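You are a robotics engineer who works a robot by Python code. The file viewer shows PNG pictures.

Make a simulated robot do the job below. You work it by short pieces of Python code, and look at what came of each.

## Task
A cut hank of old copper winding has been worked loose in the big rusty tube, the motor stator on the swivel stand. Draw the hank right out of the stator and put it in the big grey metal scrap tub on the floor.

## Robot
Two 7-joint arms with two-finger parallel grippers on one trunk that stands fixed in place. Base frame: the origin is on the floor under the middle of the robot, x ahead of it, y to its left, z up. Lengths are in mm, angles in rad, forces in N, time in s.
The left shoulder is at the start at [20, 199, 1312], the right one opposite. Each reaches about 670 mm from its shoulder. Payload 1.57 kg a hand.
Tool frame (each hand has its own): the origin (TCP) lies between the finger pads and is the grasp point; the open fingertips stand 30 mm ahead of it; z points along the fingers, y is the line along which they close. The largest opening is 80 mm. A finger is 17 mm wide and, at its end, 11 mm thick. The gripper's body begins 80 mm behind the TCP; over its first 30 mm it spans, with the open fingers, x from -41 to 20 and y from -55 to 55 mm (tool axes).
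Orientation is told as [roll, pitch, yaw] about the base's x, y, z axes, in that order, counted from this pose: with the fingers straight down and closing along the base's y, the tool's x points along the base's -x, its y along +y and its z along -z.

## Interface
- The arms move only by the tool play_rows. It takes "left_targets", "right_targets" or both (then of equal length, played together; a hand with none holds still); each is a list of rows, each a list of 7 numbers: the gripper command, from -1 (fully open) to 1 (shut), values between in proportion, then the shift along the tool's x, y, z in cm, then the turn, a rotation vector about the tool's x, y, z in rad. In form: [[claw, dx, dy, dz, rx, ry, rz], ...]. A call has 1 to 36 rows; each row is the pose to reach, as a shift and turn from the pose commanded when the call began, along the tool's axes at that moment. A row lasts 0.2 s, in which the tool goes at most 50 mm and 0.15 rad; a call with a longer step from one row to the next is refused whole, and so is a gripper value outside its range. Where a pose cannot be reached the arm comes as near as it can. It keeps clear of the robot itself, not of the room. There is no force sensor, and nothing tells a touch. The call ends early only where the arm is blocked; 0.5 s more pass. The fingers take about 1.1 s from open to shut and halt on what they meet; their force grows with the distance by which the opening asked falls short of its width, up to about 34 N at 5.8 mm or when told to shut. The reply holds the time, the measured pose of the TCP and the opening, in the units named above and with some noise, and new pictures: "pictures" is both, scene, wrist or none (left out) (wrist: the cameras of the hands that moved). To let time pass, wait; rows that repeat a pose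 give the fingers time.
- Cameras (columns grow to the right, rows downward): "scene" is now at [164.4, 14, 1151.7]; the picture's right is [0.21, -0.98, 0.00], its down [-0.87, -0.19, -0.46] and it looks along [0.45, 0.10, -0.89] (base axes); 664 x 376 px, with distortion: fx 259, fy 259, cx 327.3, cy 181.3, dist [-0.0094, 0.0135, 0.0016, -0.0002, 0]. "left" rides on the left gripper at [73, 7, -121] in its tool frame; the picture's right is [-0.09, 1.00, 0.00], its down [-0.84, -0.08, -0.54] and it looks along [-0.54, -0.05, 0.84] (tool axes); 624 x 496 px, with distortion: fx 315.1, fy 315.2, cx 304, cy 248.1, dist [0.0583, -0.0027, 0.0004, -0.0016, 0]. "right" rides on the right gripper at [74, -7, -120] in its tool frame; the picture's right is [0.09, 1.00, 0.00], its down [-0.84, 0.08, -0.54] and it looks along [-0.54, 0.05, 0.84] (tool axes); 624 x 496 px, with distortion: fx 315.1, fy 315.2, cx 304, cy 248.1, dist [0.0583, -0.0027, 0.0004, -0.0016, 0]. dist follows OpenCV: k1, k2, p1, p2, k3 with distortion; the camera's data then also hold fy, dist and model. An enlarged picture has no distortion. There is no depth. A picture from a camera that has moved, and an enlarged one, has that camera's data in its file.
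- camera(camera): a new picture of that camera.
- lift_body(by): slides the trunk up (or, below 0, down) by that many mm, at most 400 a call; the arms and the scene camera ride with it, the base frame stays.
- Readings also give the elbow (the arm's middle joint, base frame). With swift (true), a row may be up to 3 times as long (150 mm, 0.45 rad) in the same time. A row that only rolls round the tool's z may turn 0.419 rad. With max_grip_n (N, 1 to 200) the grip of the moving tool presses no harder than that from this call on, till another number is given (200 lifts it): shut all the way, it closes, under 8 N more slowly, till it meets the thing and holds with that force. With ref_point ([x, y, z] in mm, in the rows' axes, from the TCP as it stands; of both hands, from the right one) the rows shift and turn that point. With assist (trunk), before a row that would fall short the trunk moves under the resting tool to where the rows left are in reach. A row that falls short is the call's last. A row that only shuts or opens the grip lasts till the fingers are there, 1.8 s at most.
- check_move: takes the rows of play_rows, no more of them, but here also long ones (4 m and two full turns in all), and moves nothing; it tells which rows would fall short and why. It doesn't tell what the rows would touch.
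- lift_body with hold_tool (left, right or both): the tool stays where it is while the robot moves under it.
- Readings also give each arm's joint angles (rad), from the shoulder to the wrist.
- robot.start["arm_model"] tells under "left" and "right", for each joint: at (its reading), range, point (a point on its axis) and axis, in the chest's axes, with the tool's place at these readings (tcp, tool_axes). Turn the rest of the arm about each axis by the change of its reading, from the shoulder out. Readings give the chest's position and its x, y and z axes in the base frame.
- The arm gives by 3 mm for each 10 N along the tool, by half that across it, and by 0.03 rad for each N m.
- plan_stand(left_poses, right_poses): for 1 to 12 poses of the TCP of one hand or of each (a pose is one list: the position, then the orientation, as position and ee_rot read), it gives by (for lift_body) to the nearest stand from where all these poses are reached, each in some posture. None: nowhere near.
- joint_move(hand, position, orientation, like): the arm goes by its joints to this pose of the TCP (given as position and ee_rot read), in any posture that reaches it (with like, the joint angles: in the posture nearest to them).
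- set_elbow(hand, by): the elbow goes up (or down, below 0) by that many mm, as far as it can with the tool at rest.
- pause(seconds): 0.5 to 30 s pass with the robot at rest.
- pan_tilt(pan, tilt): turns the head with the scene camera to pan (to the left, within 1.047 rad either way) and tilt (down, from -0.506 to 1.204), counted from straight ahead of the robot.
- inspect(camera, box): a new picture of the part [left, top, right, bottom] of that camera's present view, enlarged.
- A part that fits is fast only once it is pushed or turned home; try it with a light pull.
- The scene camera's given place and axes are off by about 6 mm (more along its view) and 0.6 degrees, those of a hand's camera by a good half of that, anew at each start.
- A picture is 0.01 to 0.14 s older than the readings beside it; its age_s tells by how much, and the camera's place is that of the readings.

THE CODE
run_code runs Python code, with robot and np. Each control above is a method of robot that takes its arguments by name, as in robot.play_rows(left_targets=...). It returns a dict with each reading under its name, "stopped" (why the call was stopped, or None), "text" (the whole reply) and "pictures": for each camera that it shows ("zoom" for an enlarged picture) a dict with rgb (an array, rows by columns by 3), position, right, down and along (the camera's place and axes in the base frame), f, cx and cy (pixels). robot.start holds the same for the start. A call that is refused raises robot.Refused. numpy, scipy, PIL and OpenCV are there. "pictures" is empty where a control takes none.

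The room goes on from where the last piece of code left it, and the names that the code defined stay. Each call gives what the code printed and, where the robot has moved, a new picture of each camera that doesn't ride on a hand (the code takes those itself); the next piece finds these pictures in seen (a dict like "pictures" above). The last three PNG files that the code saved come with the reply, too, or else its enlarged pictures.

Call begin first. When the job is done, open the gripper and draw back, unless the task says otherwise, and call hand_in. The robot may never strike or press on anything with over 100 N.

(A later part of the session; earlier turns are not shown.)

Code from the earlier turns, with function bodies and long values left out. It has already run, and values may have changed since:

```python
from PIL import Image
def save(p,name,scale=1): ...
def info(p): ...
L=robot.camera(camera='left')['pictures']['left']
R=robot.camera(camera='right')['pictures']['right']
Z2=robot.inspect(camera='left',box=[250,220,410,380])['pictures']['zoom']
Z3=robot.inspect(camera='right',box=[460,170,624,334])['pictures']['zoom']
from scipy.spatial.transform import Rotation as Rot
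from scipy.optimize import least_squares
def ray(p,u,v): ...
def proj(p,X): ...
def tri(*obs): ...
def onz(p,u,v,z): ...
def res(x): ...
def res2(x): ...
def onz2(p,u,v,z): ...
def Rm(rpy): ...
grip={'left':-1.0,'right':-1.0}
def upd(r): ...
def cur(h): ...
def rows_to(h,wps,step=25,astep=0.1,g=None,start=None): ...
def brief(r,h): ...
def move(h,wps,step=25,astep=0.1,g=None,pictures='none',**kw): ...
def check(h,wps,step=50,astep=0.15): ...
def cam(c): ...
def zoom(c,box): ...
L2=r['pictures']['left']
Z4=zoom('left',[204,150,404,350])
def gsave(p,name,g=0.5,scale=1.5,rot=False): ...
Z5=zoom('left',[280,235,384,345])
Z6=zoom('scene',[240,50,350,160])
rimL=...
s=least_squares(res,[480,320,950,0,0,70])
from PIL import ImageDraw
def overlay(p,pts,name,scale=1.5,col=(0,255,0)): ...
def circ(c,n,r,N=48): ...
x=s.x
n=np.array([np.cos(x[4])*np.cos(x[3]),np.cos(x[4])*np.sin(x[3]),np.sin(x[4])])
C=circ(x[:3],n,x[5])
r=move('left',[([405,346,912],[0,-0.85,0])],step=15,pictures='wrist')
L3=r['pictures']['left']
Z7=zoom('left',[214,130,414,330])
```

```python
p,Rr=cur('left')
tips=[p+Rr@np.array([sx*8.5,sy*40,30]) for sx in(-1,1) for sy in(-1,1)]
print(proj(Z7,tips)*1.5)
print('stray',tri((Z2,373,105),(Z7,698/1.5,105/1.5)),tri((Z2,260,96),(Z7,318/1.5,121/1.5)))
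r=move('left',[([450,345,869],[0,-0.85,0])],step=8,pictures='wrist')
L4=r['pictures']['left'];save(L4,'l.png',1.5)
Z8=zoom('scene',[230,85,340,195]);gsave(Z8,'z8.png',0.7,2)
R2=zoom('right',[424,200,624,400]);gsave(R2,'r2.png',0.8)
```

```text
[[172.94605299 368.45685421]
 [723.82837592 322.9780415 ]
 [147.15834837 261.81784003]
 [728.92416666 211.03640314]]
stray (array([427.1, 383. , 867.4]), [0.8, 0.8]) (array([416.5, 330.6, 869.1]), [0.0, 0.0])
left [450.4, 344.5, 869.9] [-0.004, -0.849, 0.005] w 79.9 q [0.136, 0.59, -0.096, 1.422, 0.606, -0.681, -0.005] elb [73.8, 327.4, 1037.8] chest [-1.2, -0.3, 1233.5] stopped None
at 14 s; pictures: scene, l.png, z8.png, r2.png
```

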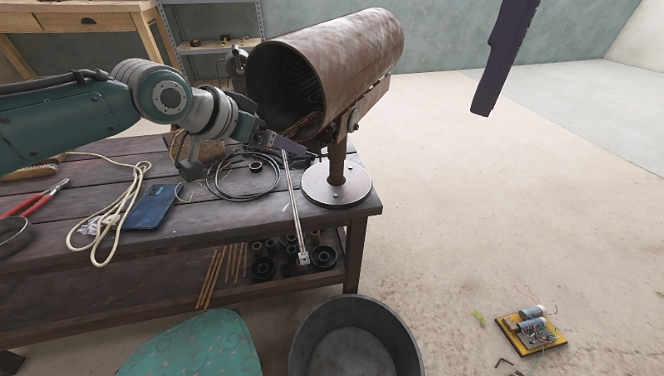

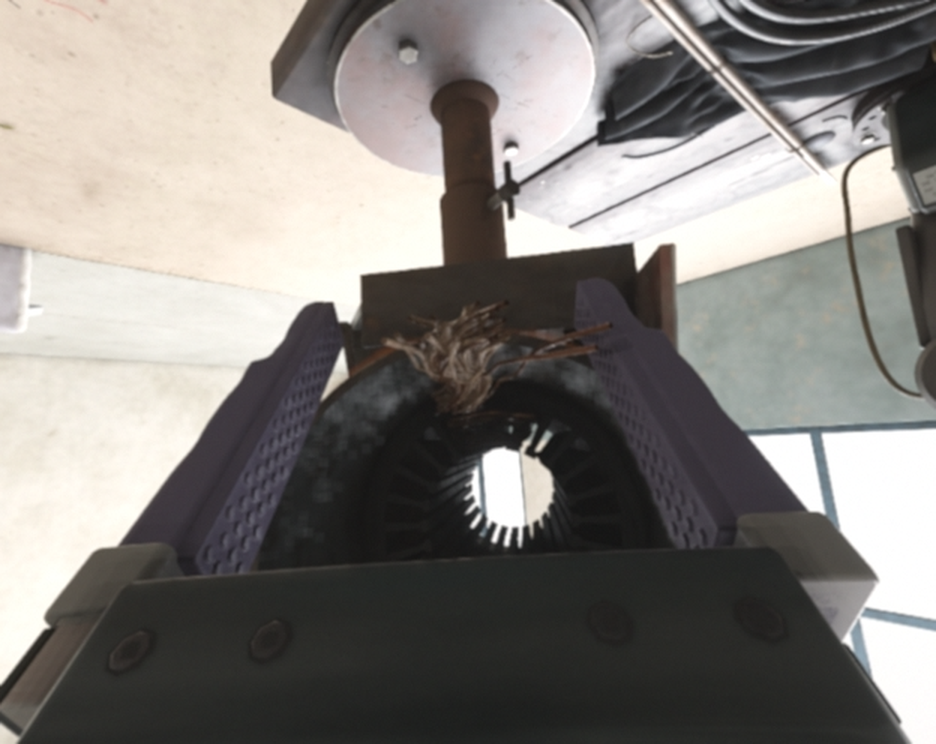

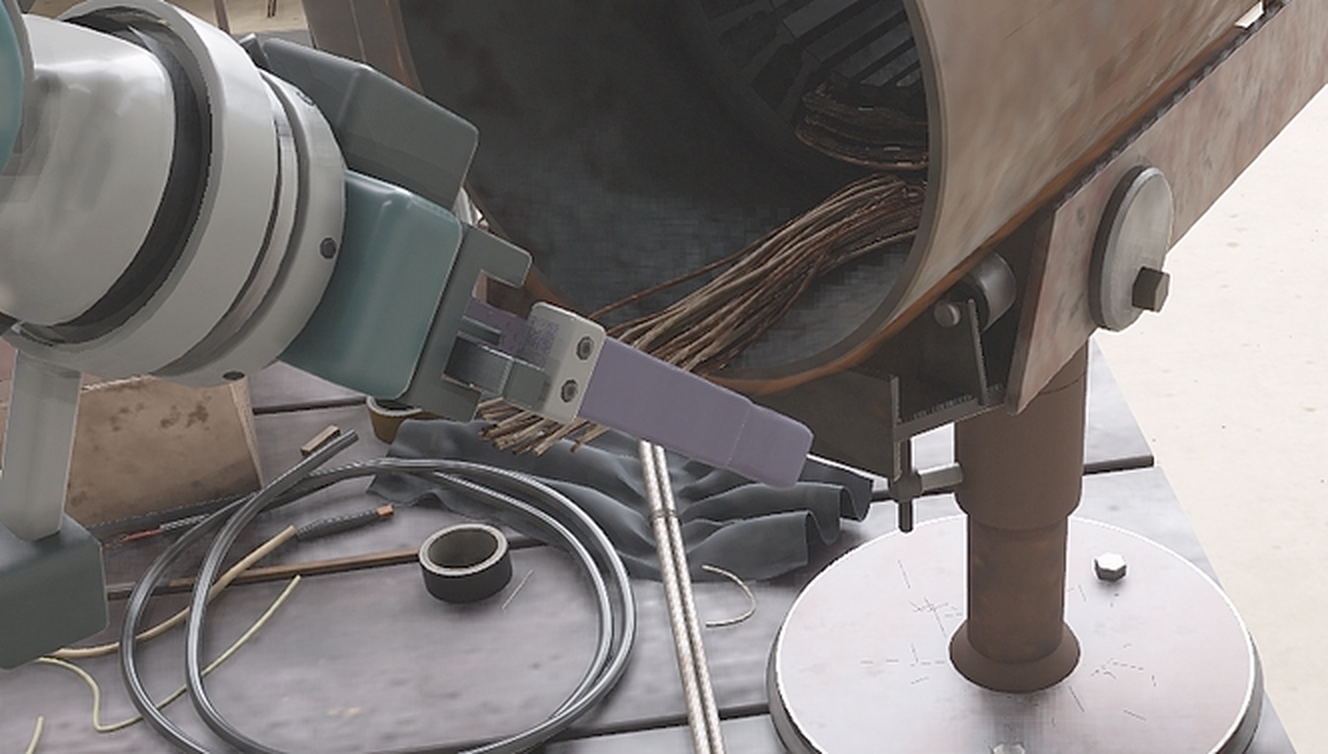

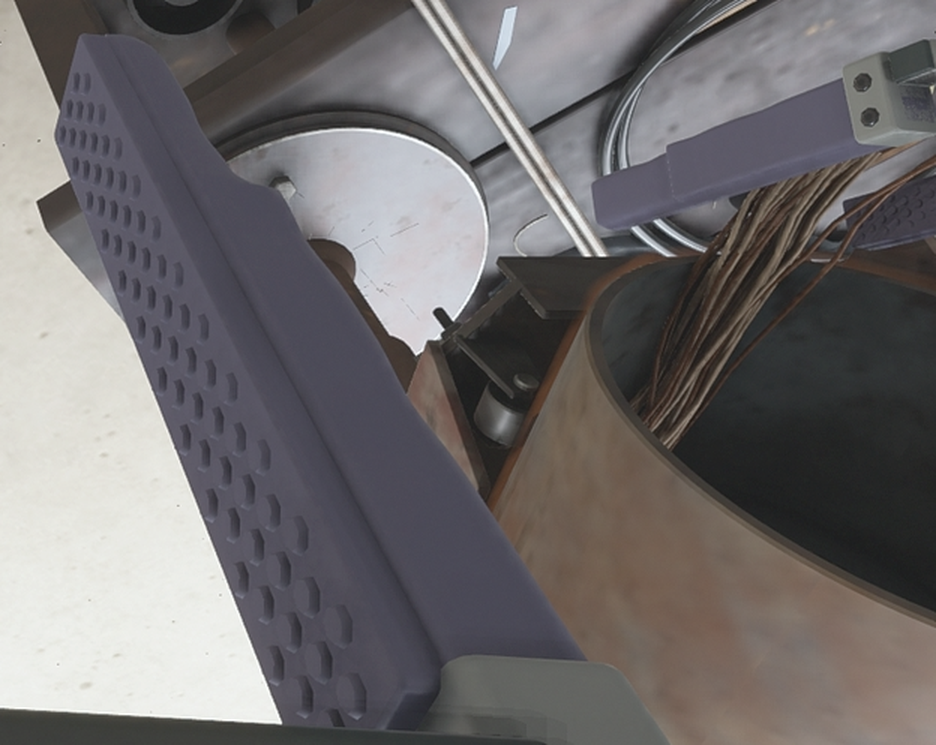

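```python
grip['left']=1.0
r=upd(robot.play_rows(left_targets=[[1,0,0,0,0,0,0]]*3,pictures='wrist'));brief(r,'left')
r=upd(robot.pause(seconds=0.8));brief(r,'left')
L5=cam('left');save(L5,'l.png',1.5)
Z9=zoom('scene',[230,85,340,195]);gsave(Z9,'z8.png',0.7,2)
R3=zoom('right',[424,200,624,400]);gsave(R3,'r2.png',0.8)
```

```text
left [450.4, 344.3, 869.8] [-0.004, -0.849, 0.005] w 35.9 q [0.136, 0.59, -0.096, 1.422, 0.604, -0.681, -0.005] elb [73.8, 327.4, 1037.8] chest [-1.2, -0.4, 1233.5] stopped None
left [450.4, 344.3, 869.8] [-0.004, -0.849, 0.005] w 35.9 q [0.136, 0.59, -0.096, 1.422, 0.604, -0.681, -0.005] elb [73.8, 327.4, 1037.8] chest [-1.2, -0.4, 1233.5] stopped None
at 16 s; pictures: scene, l.png, z8.png, r2.png
```

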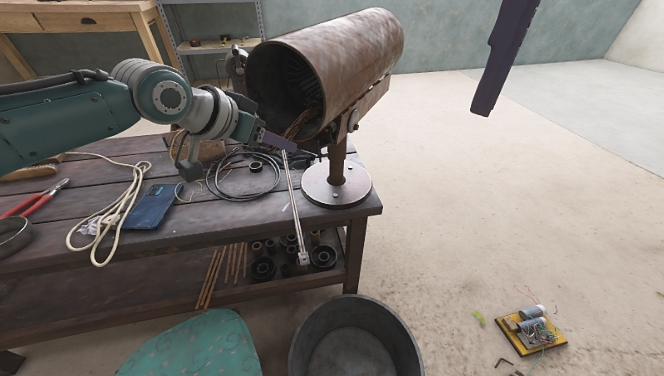

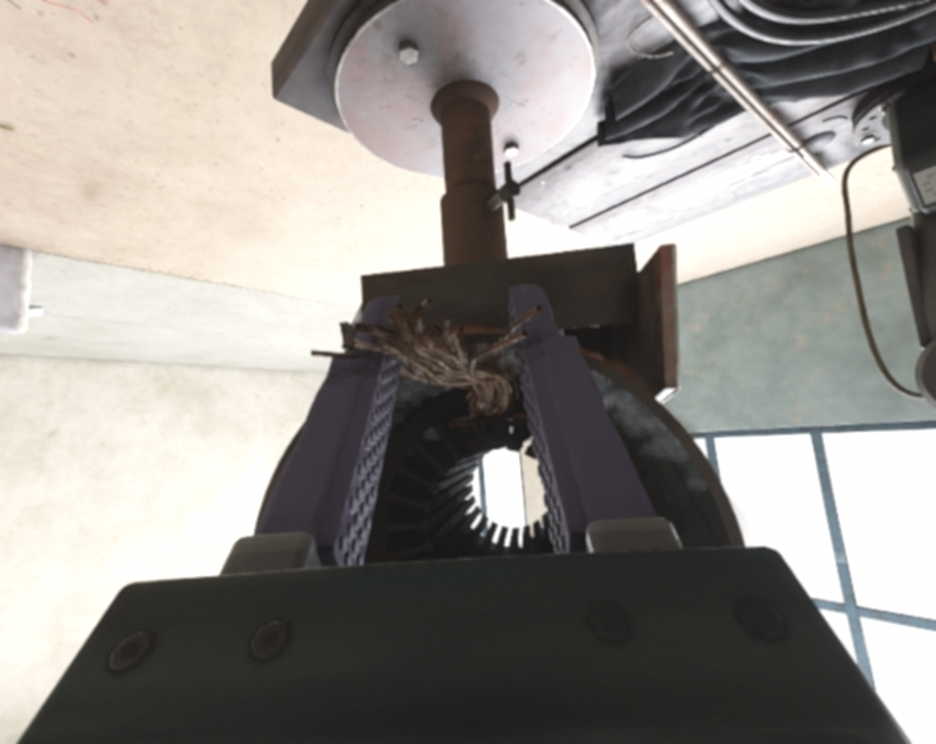

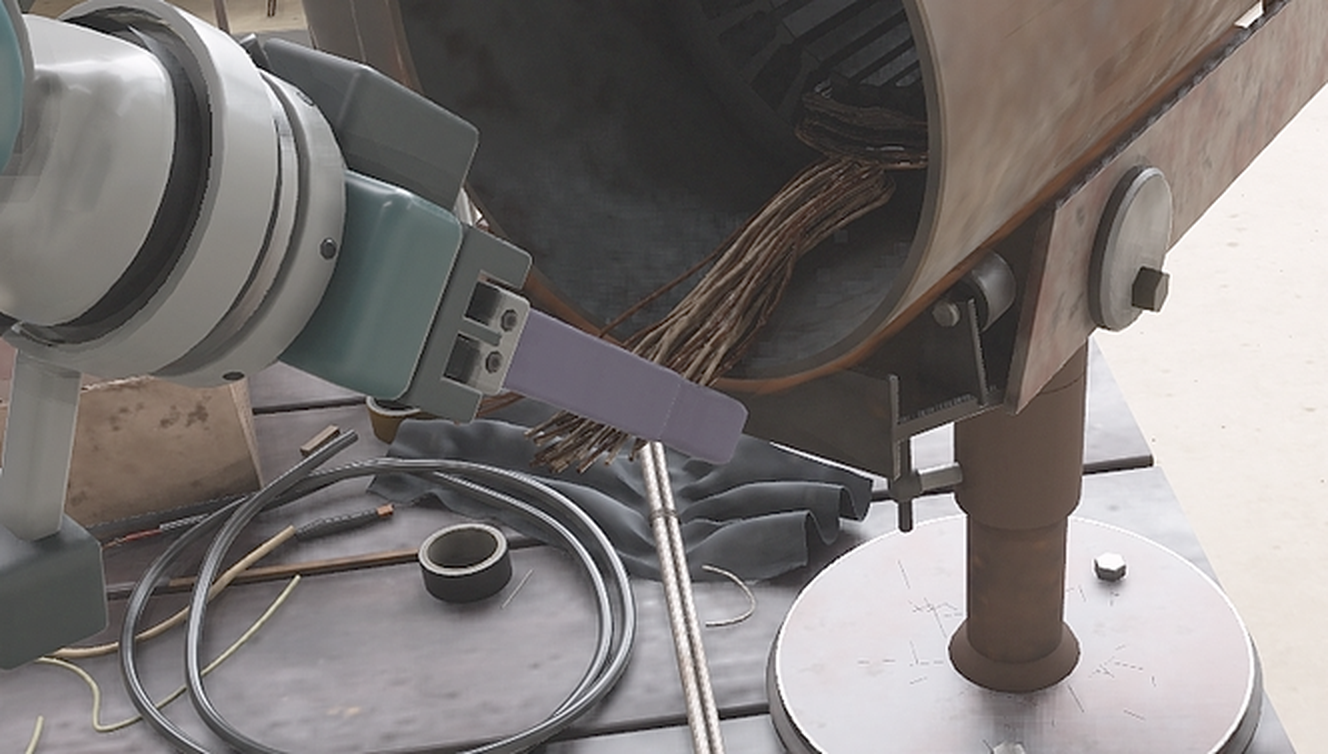

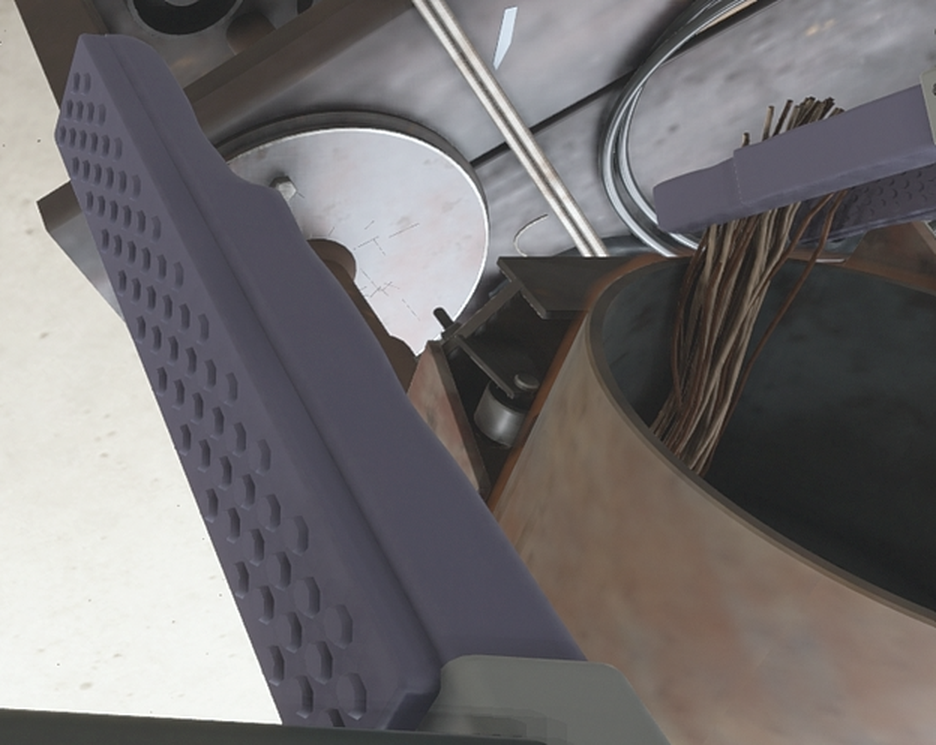

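```python
r=move('left',[([420,342,875],[0,-0.85,0])],step=5,pictures='wrist')
L6=r['pictures']['left'];save(L6,'l.png',1.5)
Z9=zoom('scene',[220,85,330,195]);gsave(Z9,'z8.png',0.7,2)
```

```text
left [421.0, 344.8, 871.9] [0.001, -0.848, 0.001] w 35.9 q [-0.021, 0.618, -0.026, 1.593, 0.574, -0.703, 0.056] elb [42.5, 337.8, 1033.4] chest [-1.2, -0.3, 1233.5] stopped None
at 18 s; pictures: scene, l.png, z8.png
```

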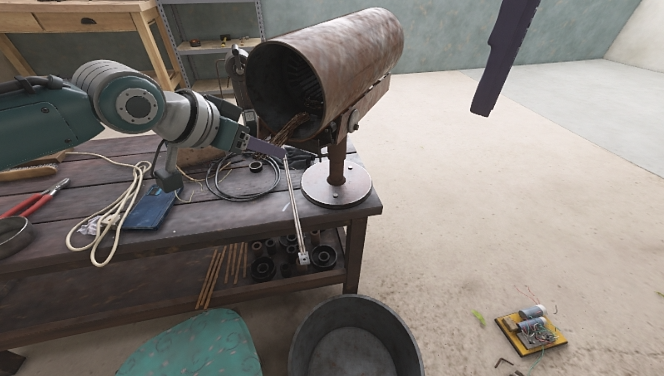

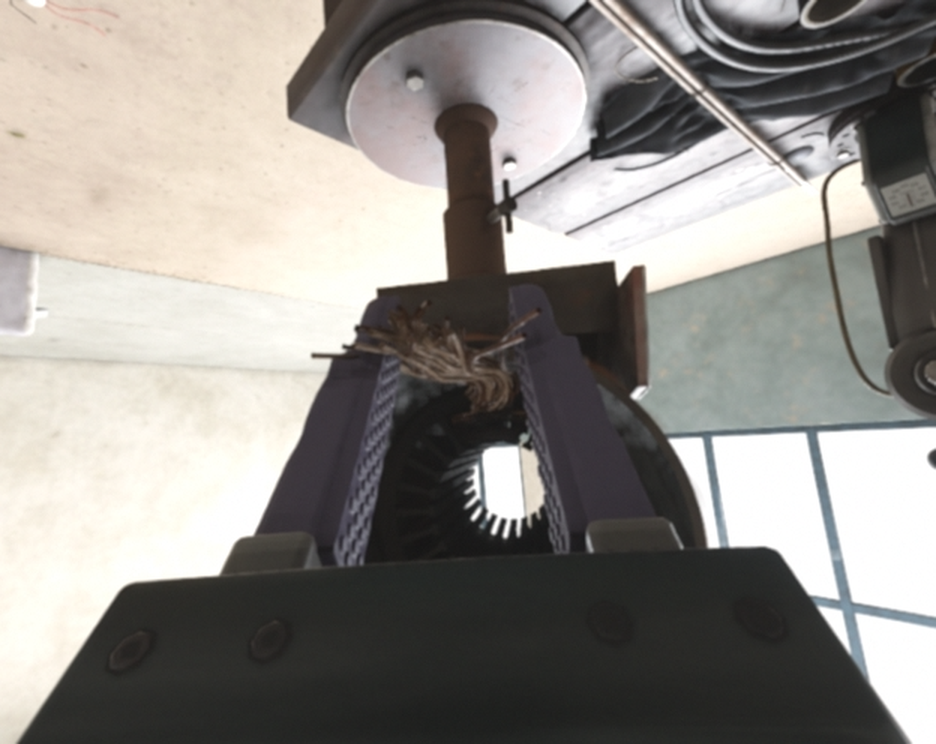

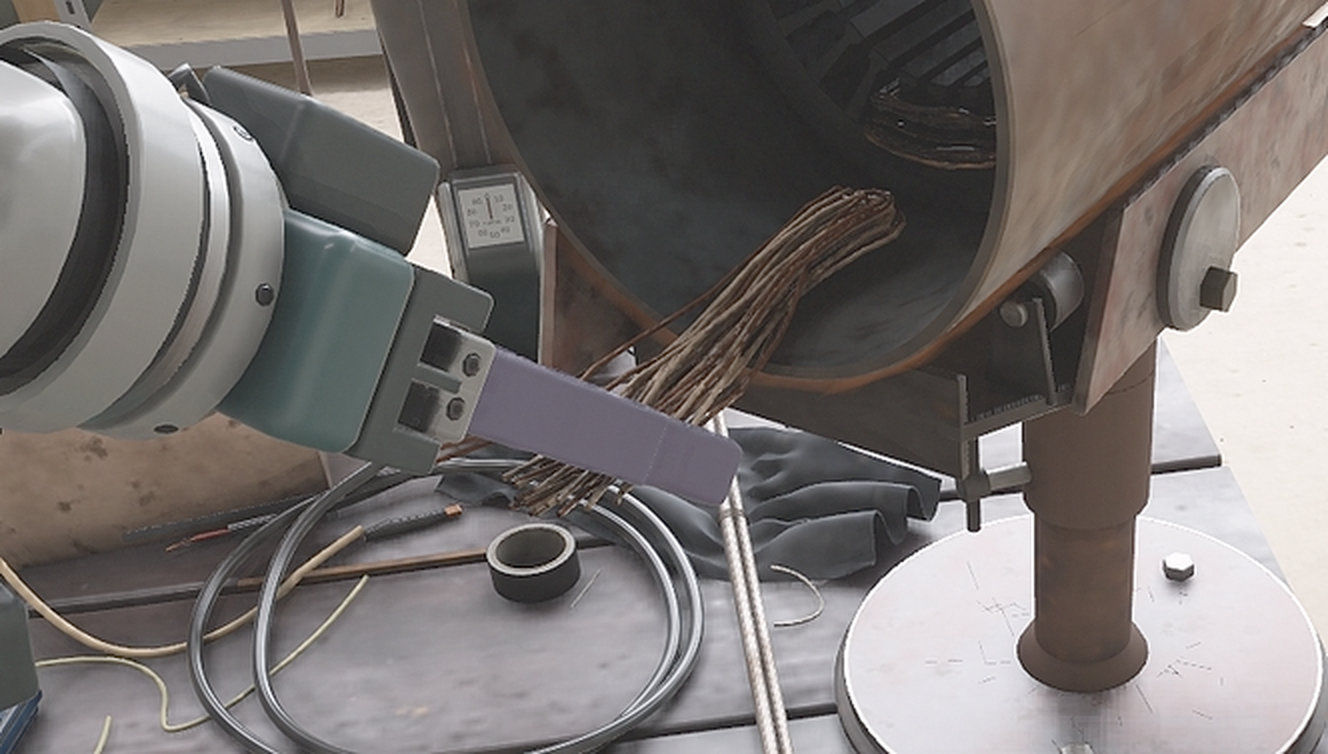

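```python
r=move('left',[([412,343,895],[0,-0.85,0])],step=5)
r=upd(robot.pause(seconds=1.5));brief(r,'left')
L7=cam('left');save(L7,'l.png',1.5)
Z9=zoom('scene',[220,85,330,195]);gsave(Z9,'z8.png',0.7,2)
```

```text
left [409.5, 342.0, 896.0] [0.004, -0.851, -0.002] w 35.9 q [-0.084, 0.642, 0.028, 1.74, 0.557, -0.791, 0.113] elb [30.1, 344.3, 1041.9] chest [-1.3, -0.4, 1233.5] stopped None
left [409.6, 342.0, 895.9] [0.002, -0.851, -0.002] w 35.9 q [-0.084, 0.642, 0.028, 1.738, 0.557, -0.789, 0.113] elb [30.1, 344.3, 1041.9] chest [-1.3, -0.4, 1233.5] stopped None
at 21 s; pictures: scene, l.png, z8.png
```

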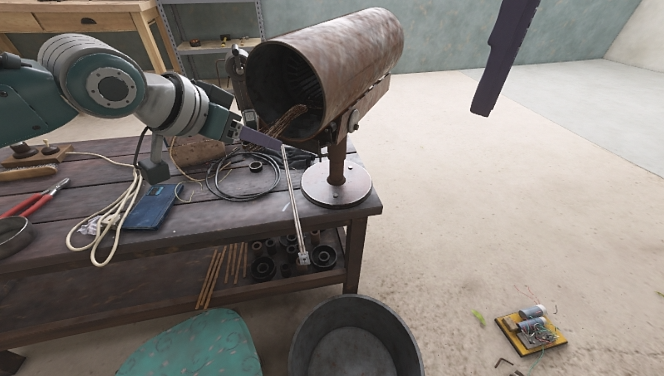

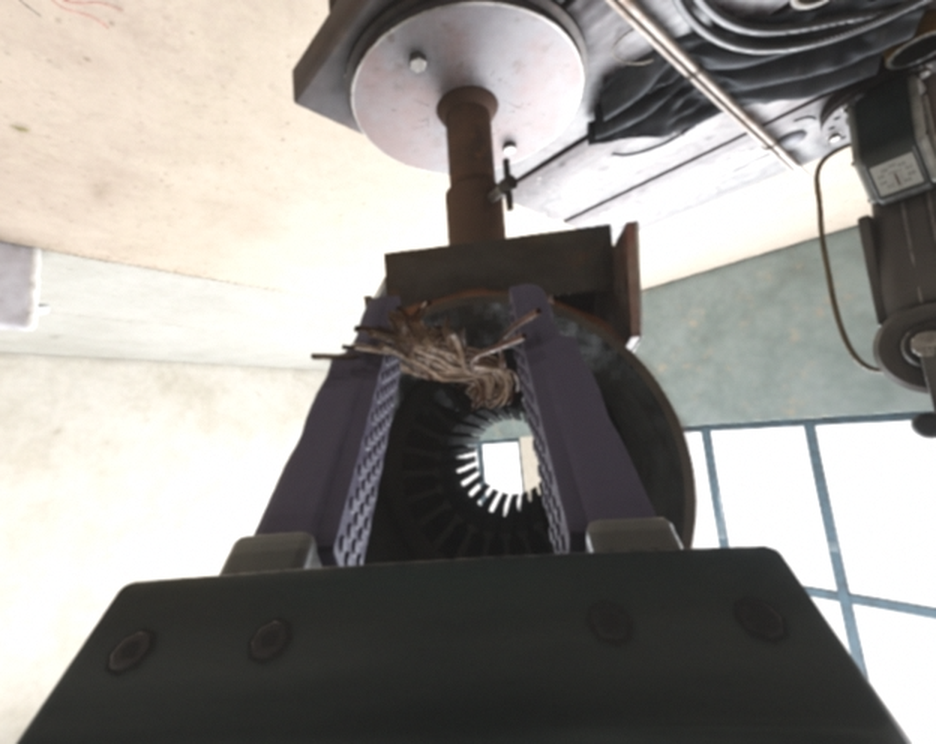

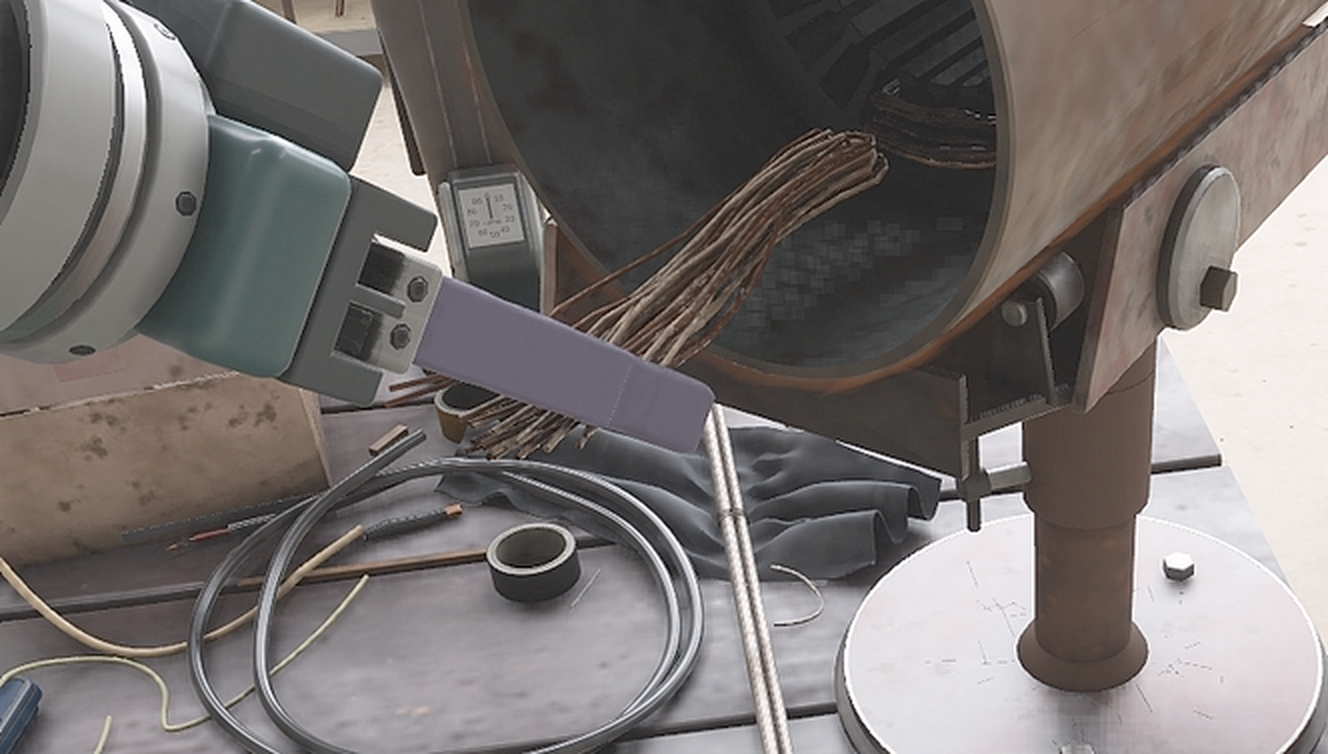

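```python
r=move('left',[([295,338,897],[0,-0.85,0])],step=10,pictures='wrist')
L8=r['pictures']['left'];save(L8,'l.png',1.2)
Z9=zoom('scene',[170,70,350,220]);gsave(Z9,'z8.png',0.8,1.5)
r=upd(robot.pan_tilt(pan=0.75,tilt=1.2));S5=r['pictures']['scene'];save(S5,'s5.png',1.5)
```

```text
left [296.9, 337.5, 898.2] [0.003, -0.853, -0.002] w 35.9 q [-0.677, 0.606, 0.309, 2.131, 0.546, -0.67, 0.148] elb [-78.9, 340.0, 1067.4] chest [-1.2, -0.4, 1233.5] stopped None
at 25 s; pictures: scene, l.png, z8.png, s5.png
```

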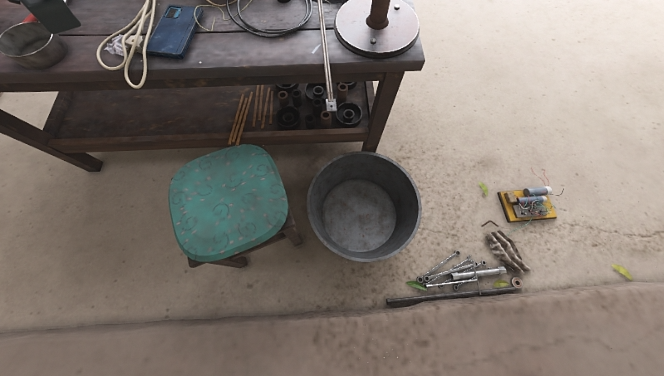

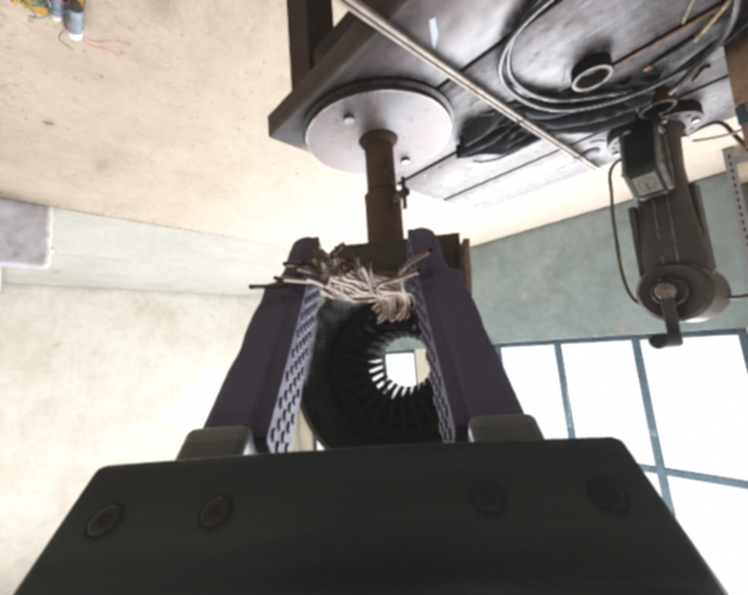

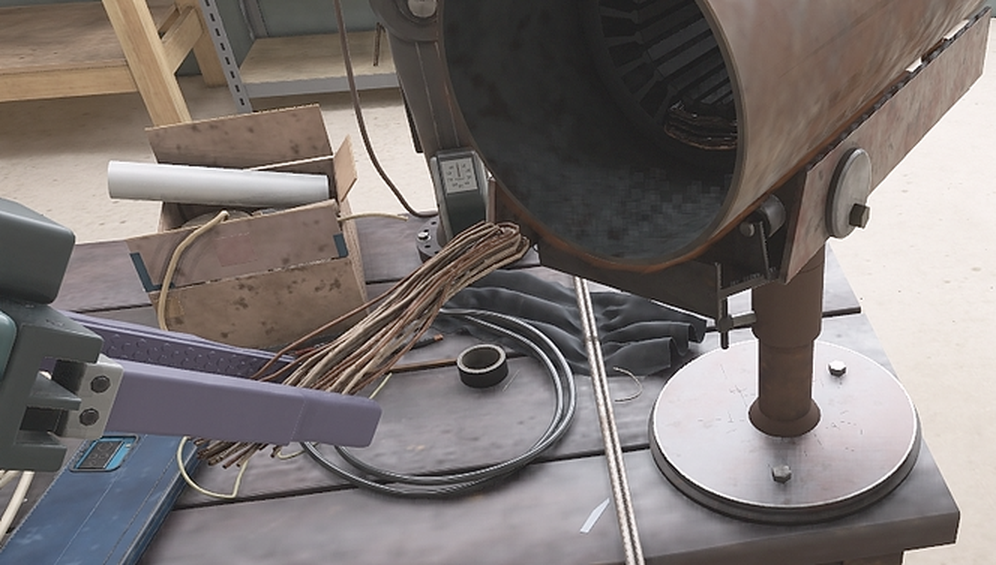

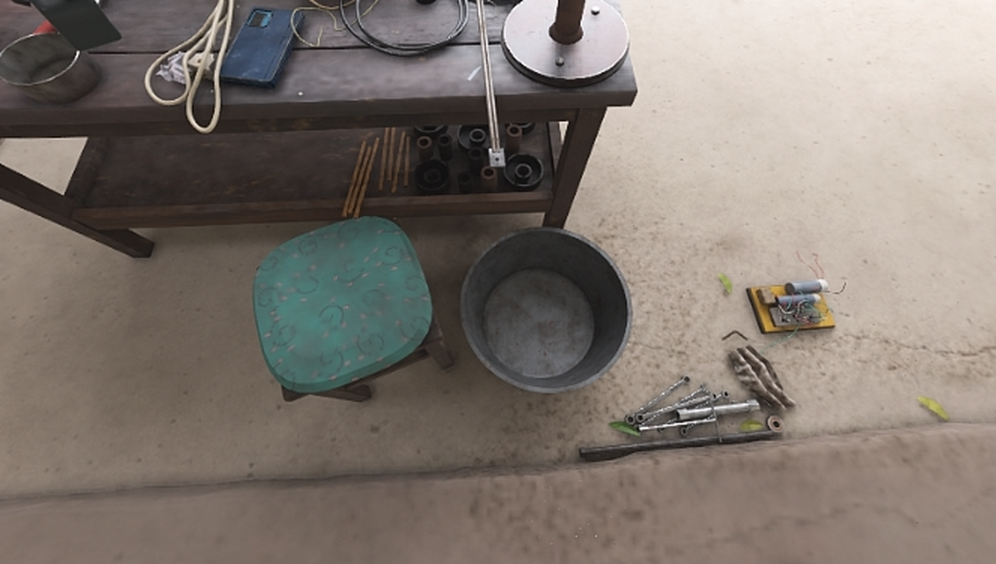

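```python
check('right',[([300,-260,1100],[0,0,0])])
r=move('right',[([300,-260,1100],[0,0,0])],step=25,pictures='wrist')
R4=r['pictures']['right'];save(R4,'r.png',1.5)
```

```text
right hand would fall short: row 4, 5, 6 (row 4: the arm would meet the robot's body; short by 11.0 mm and 0.0 rad; the last pose is in reach with the trunk moved by 50.0 mm; with assist the robot looks for a place from which the rows are in reach)
right [317.2, -167.6, 1089.4] [0.001, -0.001, 0.001] w 80.0 q [1.379, 0.73, -1.04, 1.929, -1.569, 1.995, -1.981] elb [212.6, -341.9, 1210.5] chest [-0.6, -1.2, 1232.4] stopped None
at 28 s; pictures: scene, r.png
```

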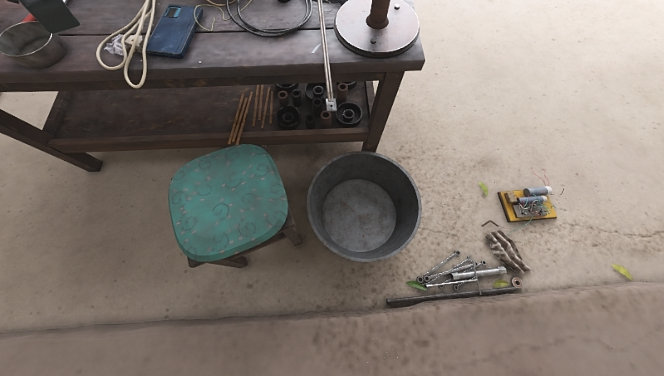

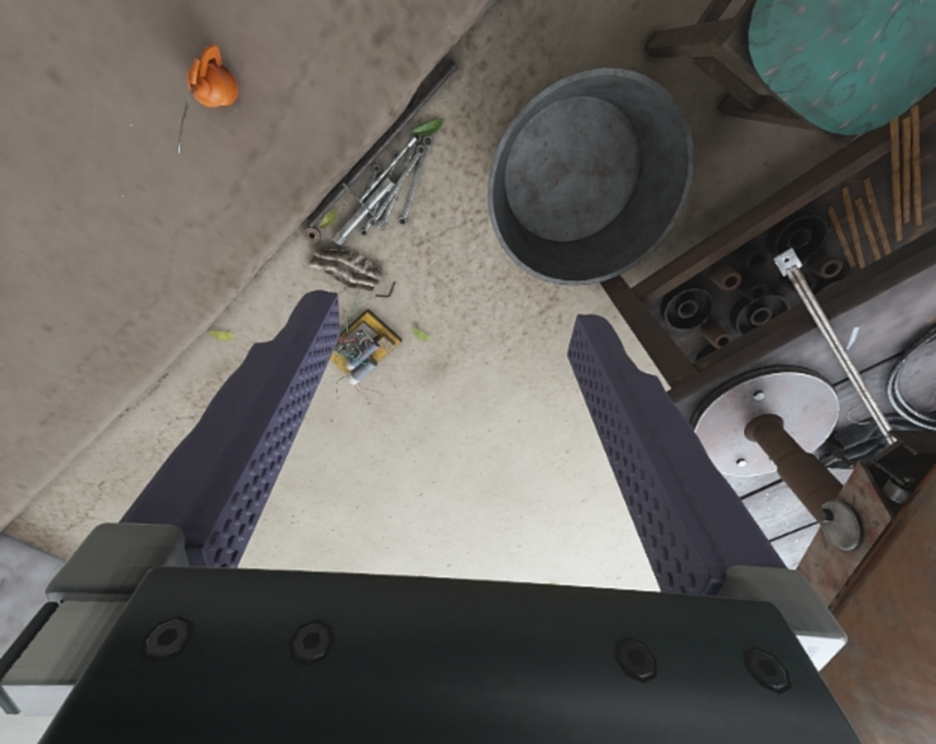

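```python
tub=[(L,[(180,130),(200,85),(240,70),(285,88),(307,135),(290,180),(245,201),(200,180)]),
(R,[(273,100),(295,45),(340,24),(385,42),(405,90),(385,145),(335,170),(290,145)]),
(R4,[(u/1.5,v/1.5) for u,v in [(487,195),(510,130),(560,80),(615,68),(670,92),(694,150),(678,215),(630,268),(575,284),(515,260)]])]
s2=least_squares(res2,[400,100,200,170]);print('tub wrist',s2.x.round(1),np.round(s2.fun,1))
T=s2.x
print('floor',tri((L,252,128),(R,333,96),(R4,573/1.5,168/1.5)))
print('block',tri((L,284,184),(R,433,143),(R4,788/1.5,262/1.5)))
# stool height by outline consistency
for z in (380,410,440,470):
    a=np.array([onz(L,u,v,z) for u,v in [(243,10),(245,40),(262,68),(290,84),(322,96),(350,91),(370,68),(385,35)]])
    b=np.array([onz(R4,u/1.5,v/1.5,z) for u,v in [(755,10),(748,40),(762,75),(800,112),(848,135),(885,125),(930,95)]])
    print(z,a[:,:2].round().tolist(),'\n   ',b[:,:2].round().tolist())
overlay(S5,circ([T[0],T[1],T[2]],[0,0,1],T[3]),'a.png')
for pose in ([380,100,80,0,-0.5,0],[370,110,70,0,-0.6,0],[390,110,130,0,-0.3,0],[370,120,110,0,-0.4,-0.3],[400,120,160,0,0,0]):
    try: print(pose,robot.plan_stand(left_poses=[pose])['text'])
    except Exception as e: print(pose,e)
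```

```text
tub wrist [431.1 119.1 182.2 204.3] [  1.1   0.2   5.8  11.2   3.  -15.3  -2.4   4.2   1.8   0.2  -2.9  -3.4
   0.5   1.    4.2  -5.8   4.2  -5.9  -2.9  -3.7  -1.9  -0.9  -1.6   3.8
   3.7   1.7]
floor (array([424.5, 119.3,  -1.6]), [5.7, 6.7, 3.6])
block (array([421.2, 274.7, 604.2]), [6.1, 3.7, 2.7])
380 [[106.0, 213.0], [157.0, 207.0], [213.0, 236.0], [251.0, 298.0], [284.0, 374.0], [279.0, 442.0], [236.0, 490.0], [176.0, 521.0]] 
    [[157.0, 228.0], [189.0, 233.0], [226.0, 271.0], [267.0, 348.0], [292.0, 434.0], [276.0, 480.0], [236.0, 519.0]]
410 [[108.0, 218.0], [158.0, 211.0], [211.0, 239.0], [248.0, 299.0], [280.0, 372.0], [275.0, 439.0], [234.0, 484.0], [176.0, 514.0]] 
    [[160.0, 213.0], [191.0, 218.0], [227.0, 255.0], [266.0, 329.0], [290.0, 412.0], [275.0, 457.0], [237.0, 494.0]]
440 [[110.0, 222.0], [158.0, 216.0], [210.0, 243.0], [245.0, 301.0], [276.0, 371.0], [271.0, 435.0], [231.0, 479.0], [176.0, 508.0]] 
    [[164.0, 199.0], [193.0, 204.0], [228.0, 239.0], [266.0, 311.0], [289.0, 390.0], [274.0, 433.0], [237.0, 469.0]]
470 [[112.0, 226.0], [158.0, 221.0], [208.0, 247.0], [242.0, 302.0], [272.0, 370.0], [268.0, 432.0], [229.0, 474.0], [176.0, 502.0]] 
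    [[167.0, 184.0], [195.0, 189.0], [228.0, 223.0], [265.0, 292.0], [287.0, 369.0], [273.0, 409.0], [237.0, 444.0]]
[380, 100, 80, 0, -0.5, 0] by: None
[370, 110, 70, 0, -0.6, 0] by: None
[390, 110, 130, 0, -0.3, 0] by: -600.0
[370, 120, 110, 0, -0.4, -0.3] by: -600.0
[400, 120, 160, 0, 0, 0] by: None
at 28 s; pictures: scene, a.png
```

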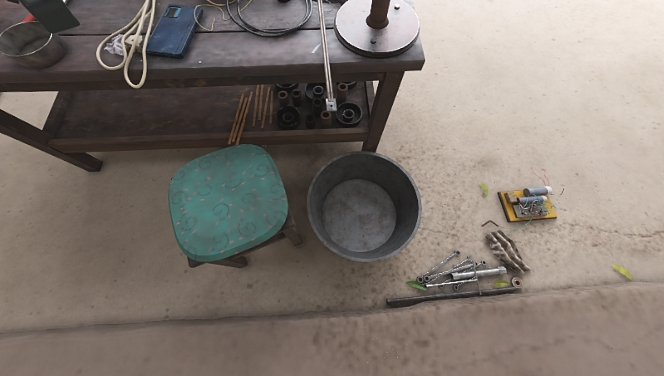

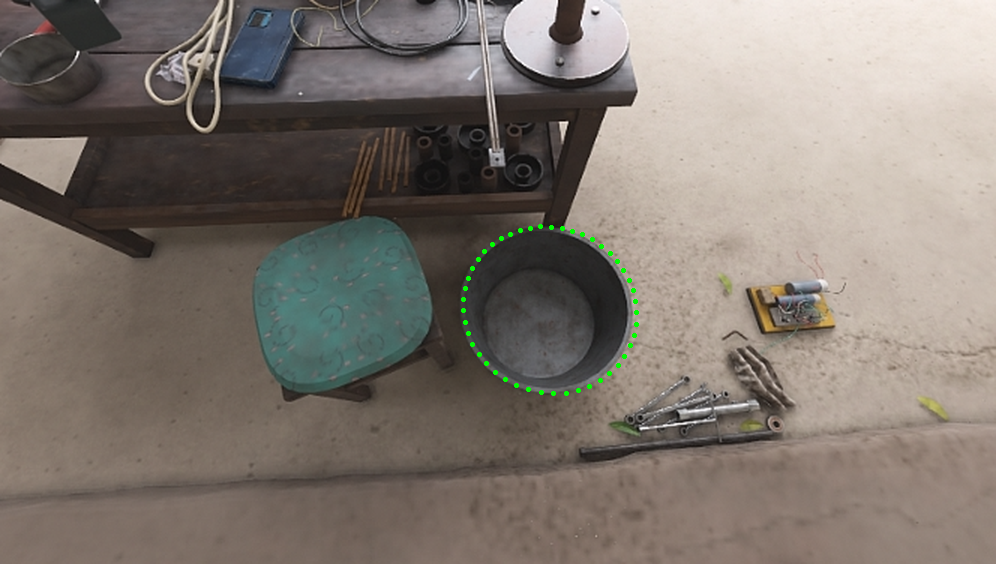

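```python
def RZ(rpy,a): return Rm(rpy)@Rot.from_rotvec([0,0,a]).as_matrix()
for sgn in (1,-1):
  for ang in (2.2,2.7,3.1):
    wps=[([300,200,870],[0,-0.7,0]),([360,110,820],[0,-0.5,0]),([380,105,800],RZ([0,-0.4,0],sgn*ang/2)),([400,105,745],RZ([0,-0.3,0],sgn*ang))]
    rows=rows_to('left',wps,step=80,astep=0.4)
    print(sgn,ang,len(rows),robot.check_move(left_targets=rows)['text'])
```

```text
1 2.2 10 every row is in reach
1 2.7 12 every row is in reach
1 3.1 12 every row is in reach
-1 2.2 10 every row is in reach
-1 2.7 12 every row is in reach
-1 3.1 12 left hand would fall short: row 12 (row 12: the arm would meet the robot's body; short by 10.0 mm and 0.262 rad; another posture of the arm reaches the last pose; with assist the robot looks for a place from which the rows are in reach)
at 28 s; pictures: scene
```

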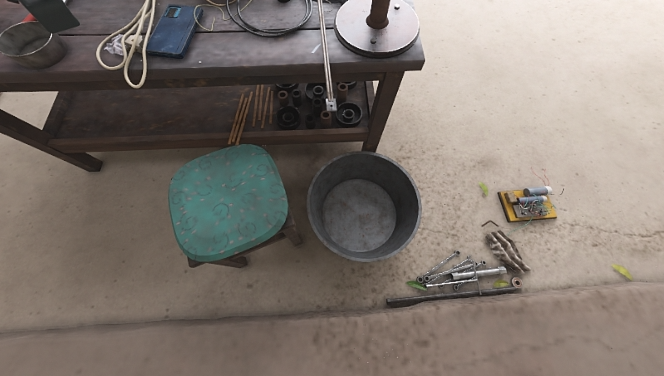

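```python
r=upd(robot.pan_tilt(pan=0.45,tilt=1.0))
r=move('left',[([300,200,870],[0,-0.7,0]),([360,110,820],[0,-0.5,0])],step=18,astep=0.06,pictures='wrist')
save(r['pictures']['left'],'l.png',1.2)
```

```text
left [358.1, 108.7, 823.5] [-0.005, -0.501, -0.001] w 35.9 q [0.002, -0.059, -0.309, 1.728, -0.201, -1.267, 0.307] elb [43.8, 179.0, 992.1] chest [-0.7, -1.1, 1232.4] stopped None
at 32 s; pictures: scene, l.png
```

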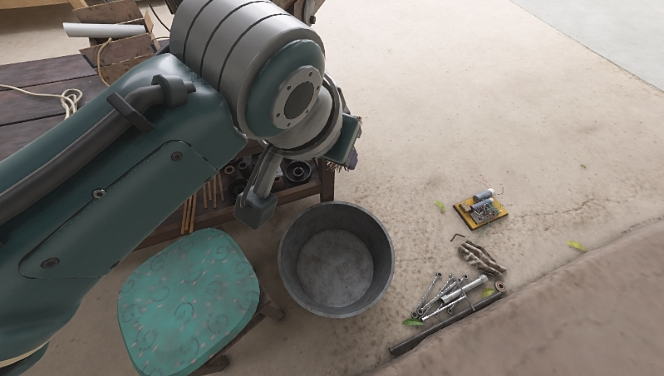

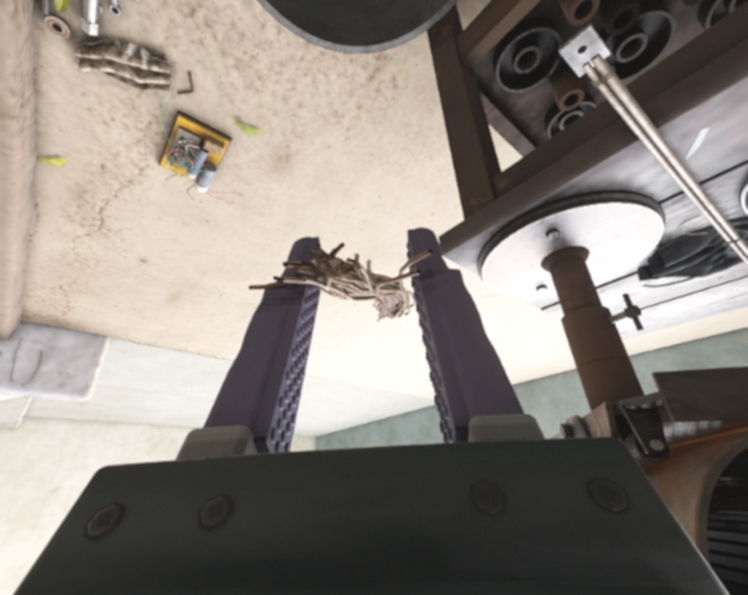

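```python
r=move('left',[([380,105,800],RZ([0,-0.4,0],1.5)),([402,105,745],RZ([0,-0.3,0],3.0))],step=18,astep=0.1,pictures='wrist')
L9=r['pictures']['left'];save(L9,'l.png',1.2)
R5=cam('right');save(R5,'r.png',1.2)
```

```text
left [404.2, 105.7, 744.3] [0.04, 0.3, -2.992] w 35.9 q [0.703, 0.164, -1.22, 0.841, 0.557, -0.916, -2.175] elb [181.2, 212.1, 1055.5] chest [-0.7, -1.1, 1232.4] stopped None
at 39 s; pictures: scene, l.png, r.png
```

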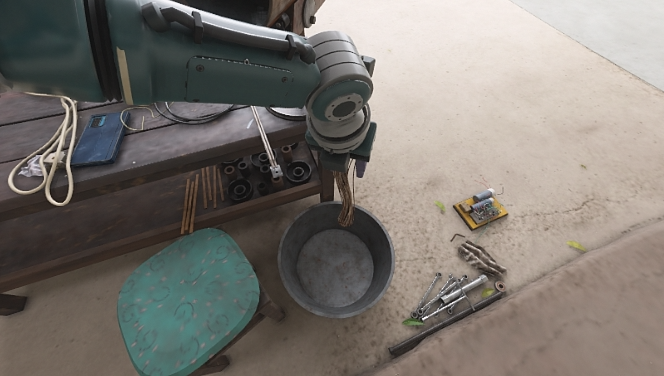

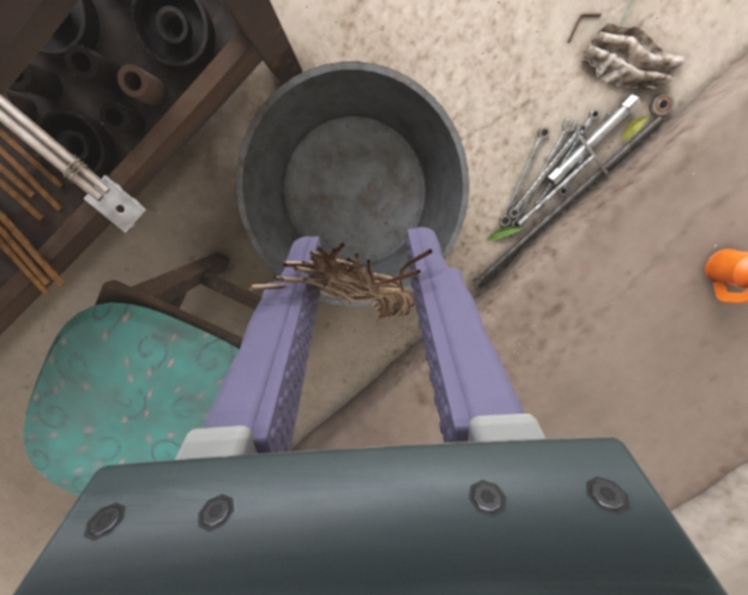

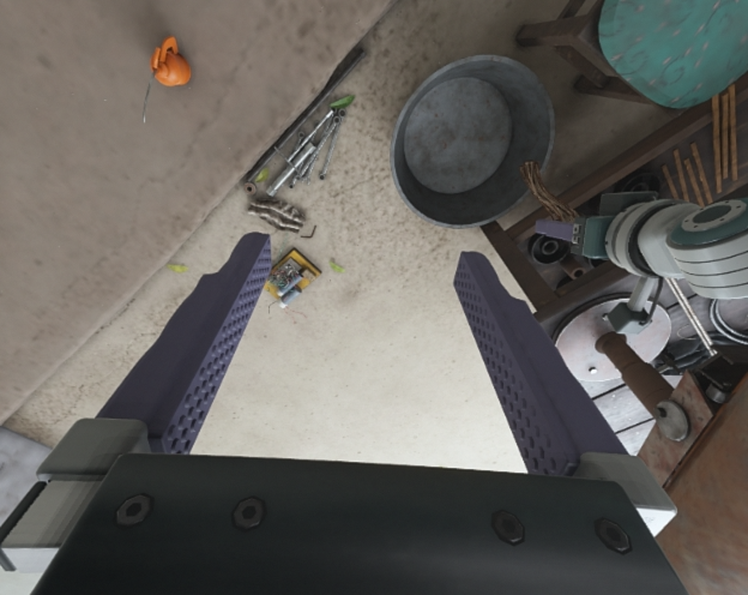

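```python
try:
    r=upd(robot.set_elbow(hand='left',by=100));brief(r,'left');print(r['text'].split('\n')[0])
except robot.Refused as e: print(e)
L9=cam('left');save(L9,'l.png',1.2)
```

```text
left [402.1, 104.6, 744.1] [0.045, 0.293, -2.993] w 35.9 q [1.176, 0.016, -2.525, 0.841, 1.454, -0.456, -1.733] elb [232.3, 188.3, 1120.9] chest [-0.7, -1.1, 1232.0] stopped None
clock: 41.5
at 41 s; pictures: scene, l.png
```

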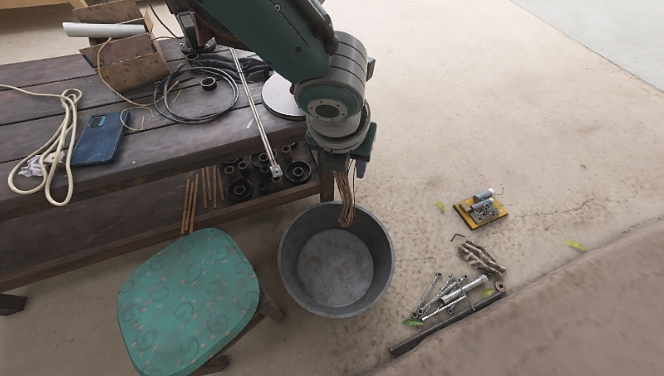

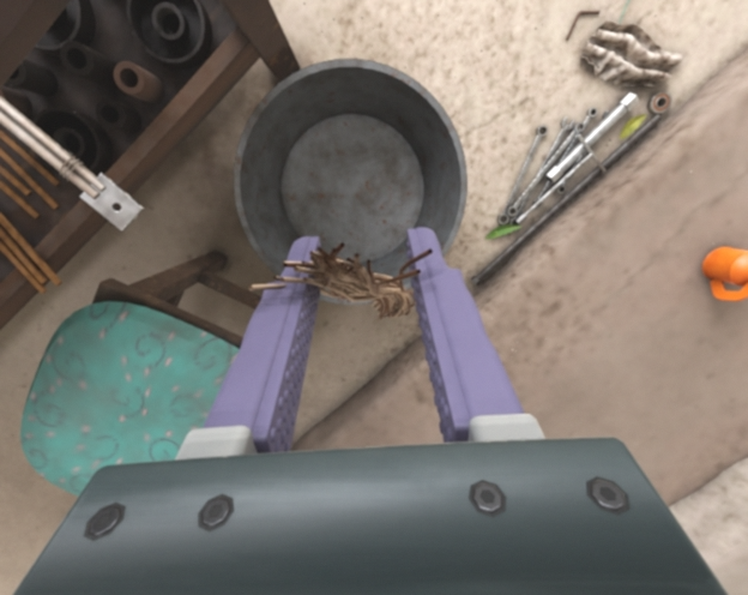

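```python
r=upd(robot.lift_body(by=-350));brief(r,'left');brief(r,'right');print(r['trunk travel left (down, up)'])
L10=cam('left');save(L10,'l.png',1.2)
R6=cam('right');save(R6,'r.png',1.2)
```

```text
left [403.7, 104.5, 394.2] [0.045, 0.293, -2.991] w 35.9 q [1.162, 0.014, -2.517, 0.819, 1.464, -0.456, -1.752] elb [232.2, 186.7, 771.4] chest [-0.5, 0.4, 884.2] stopped None
right [317.0, -167.4, 739.1] [0.0, -0.001, 0.001] w 80.0 q [1.386, 0.733, -1.056, 1.925, -1.569, 1.983, -1.984] elb [213.0, -341.9, 859.3] chest [-0.5, 0.4, 884.2] stopped None
[-257.0, 983.0]
at 46 s; pictures: scene, l.png, r.png
```

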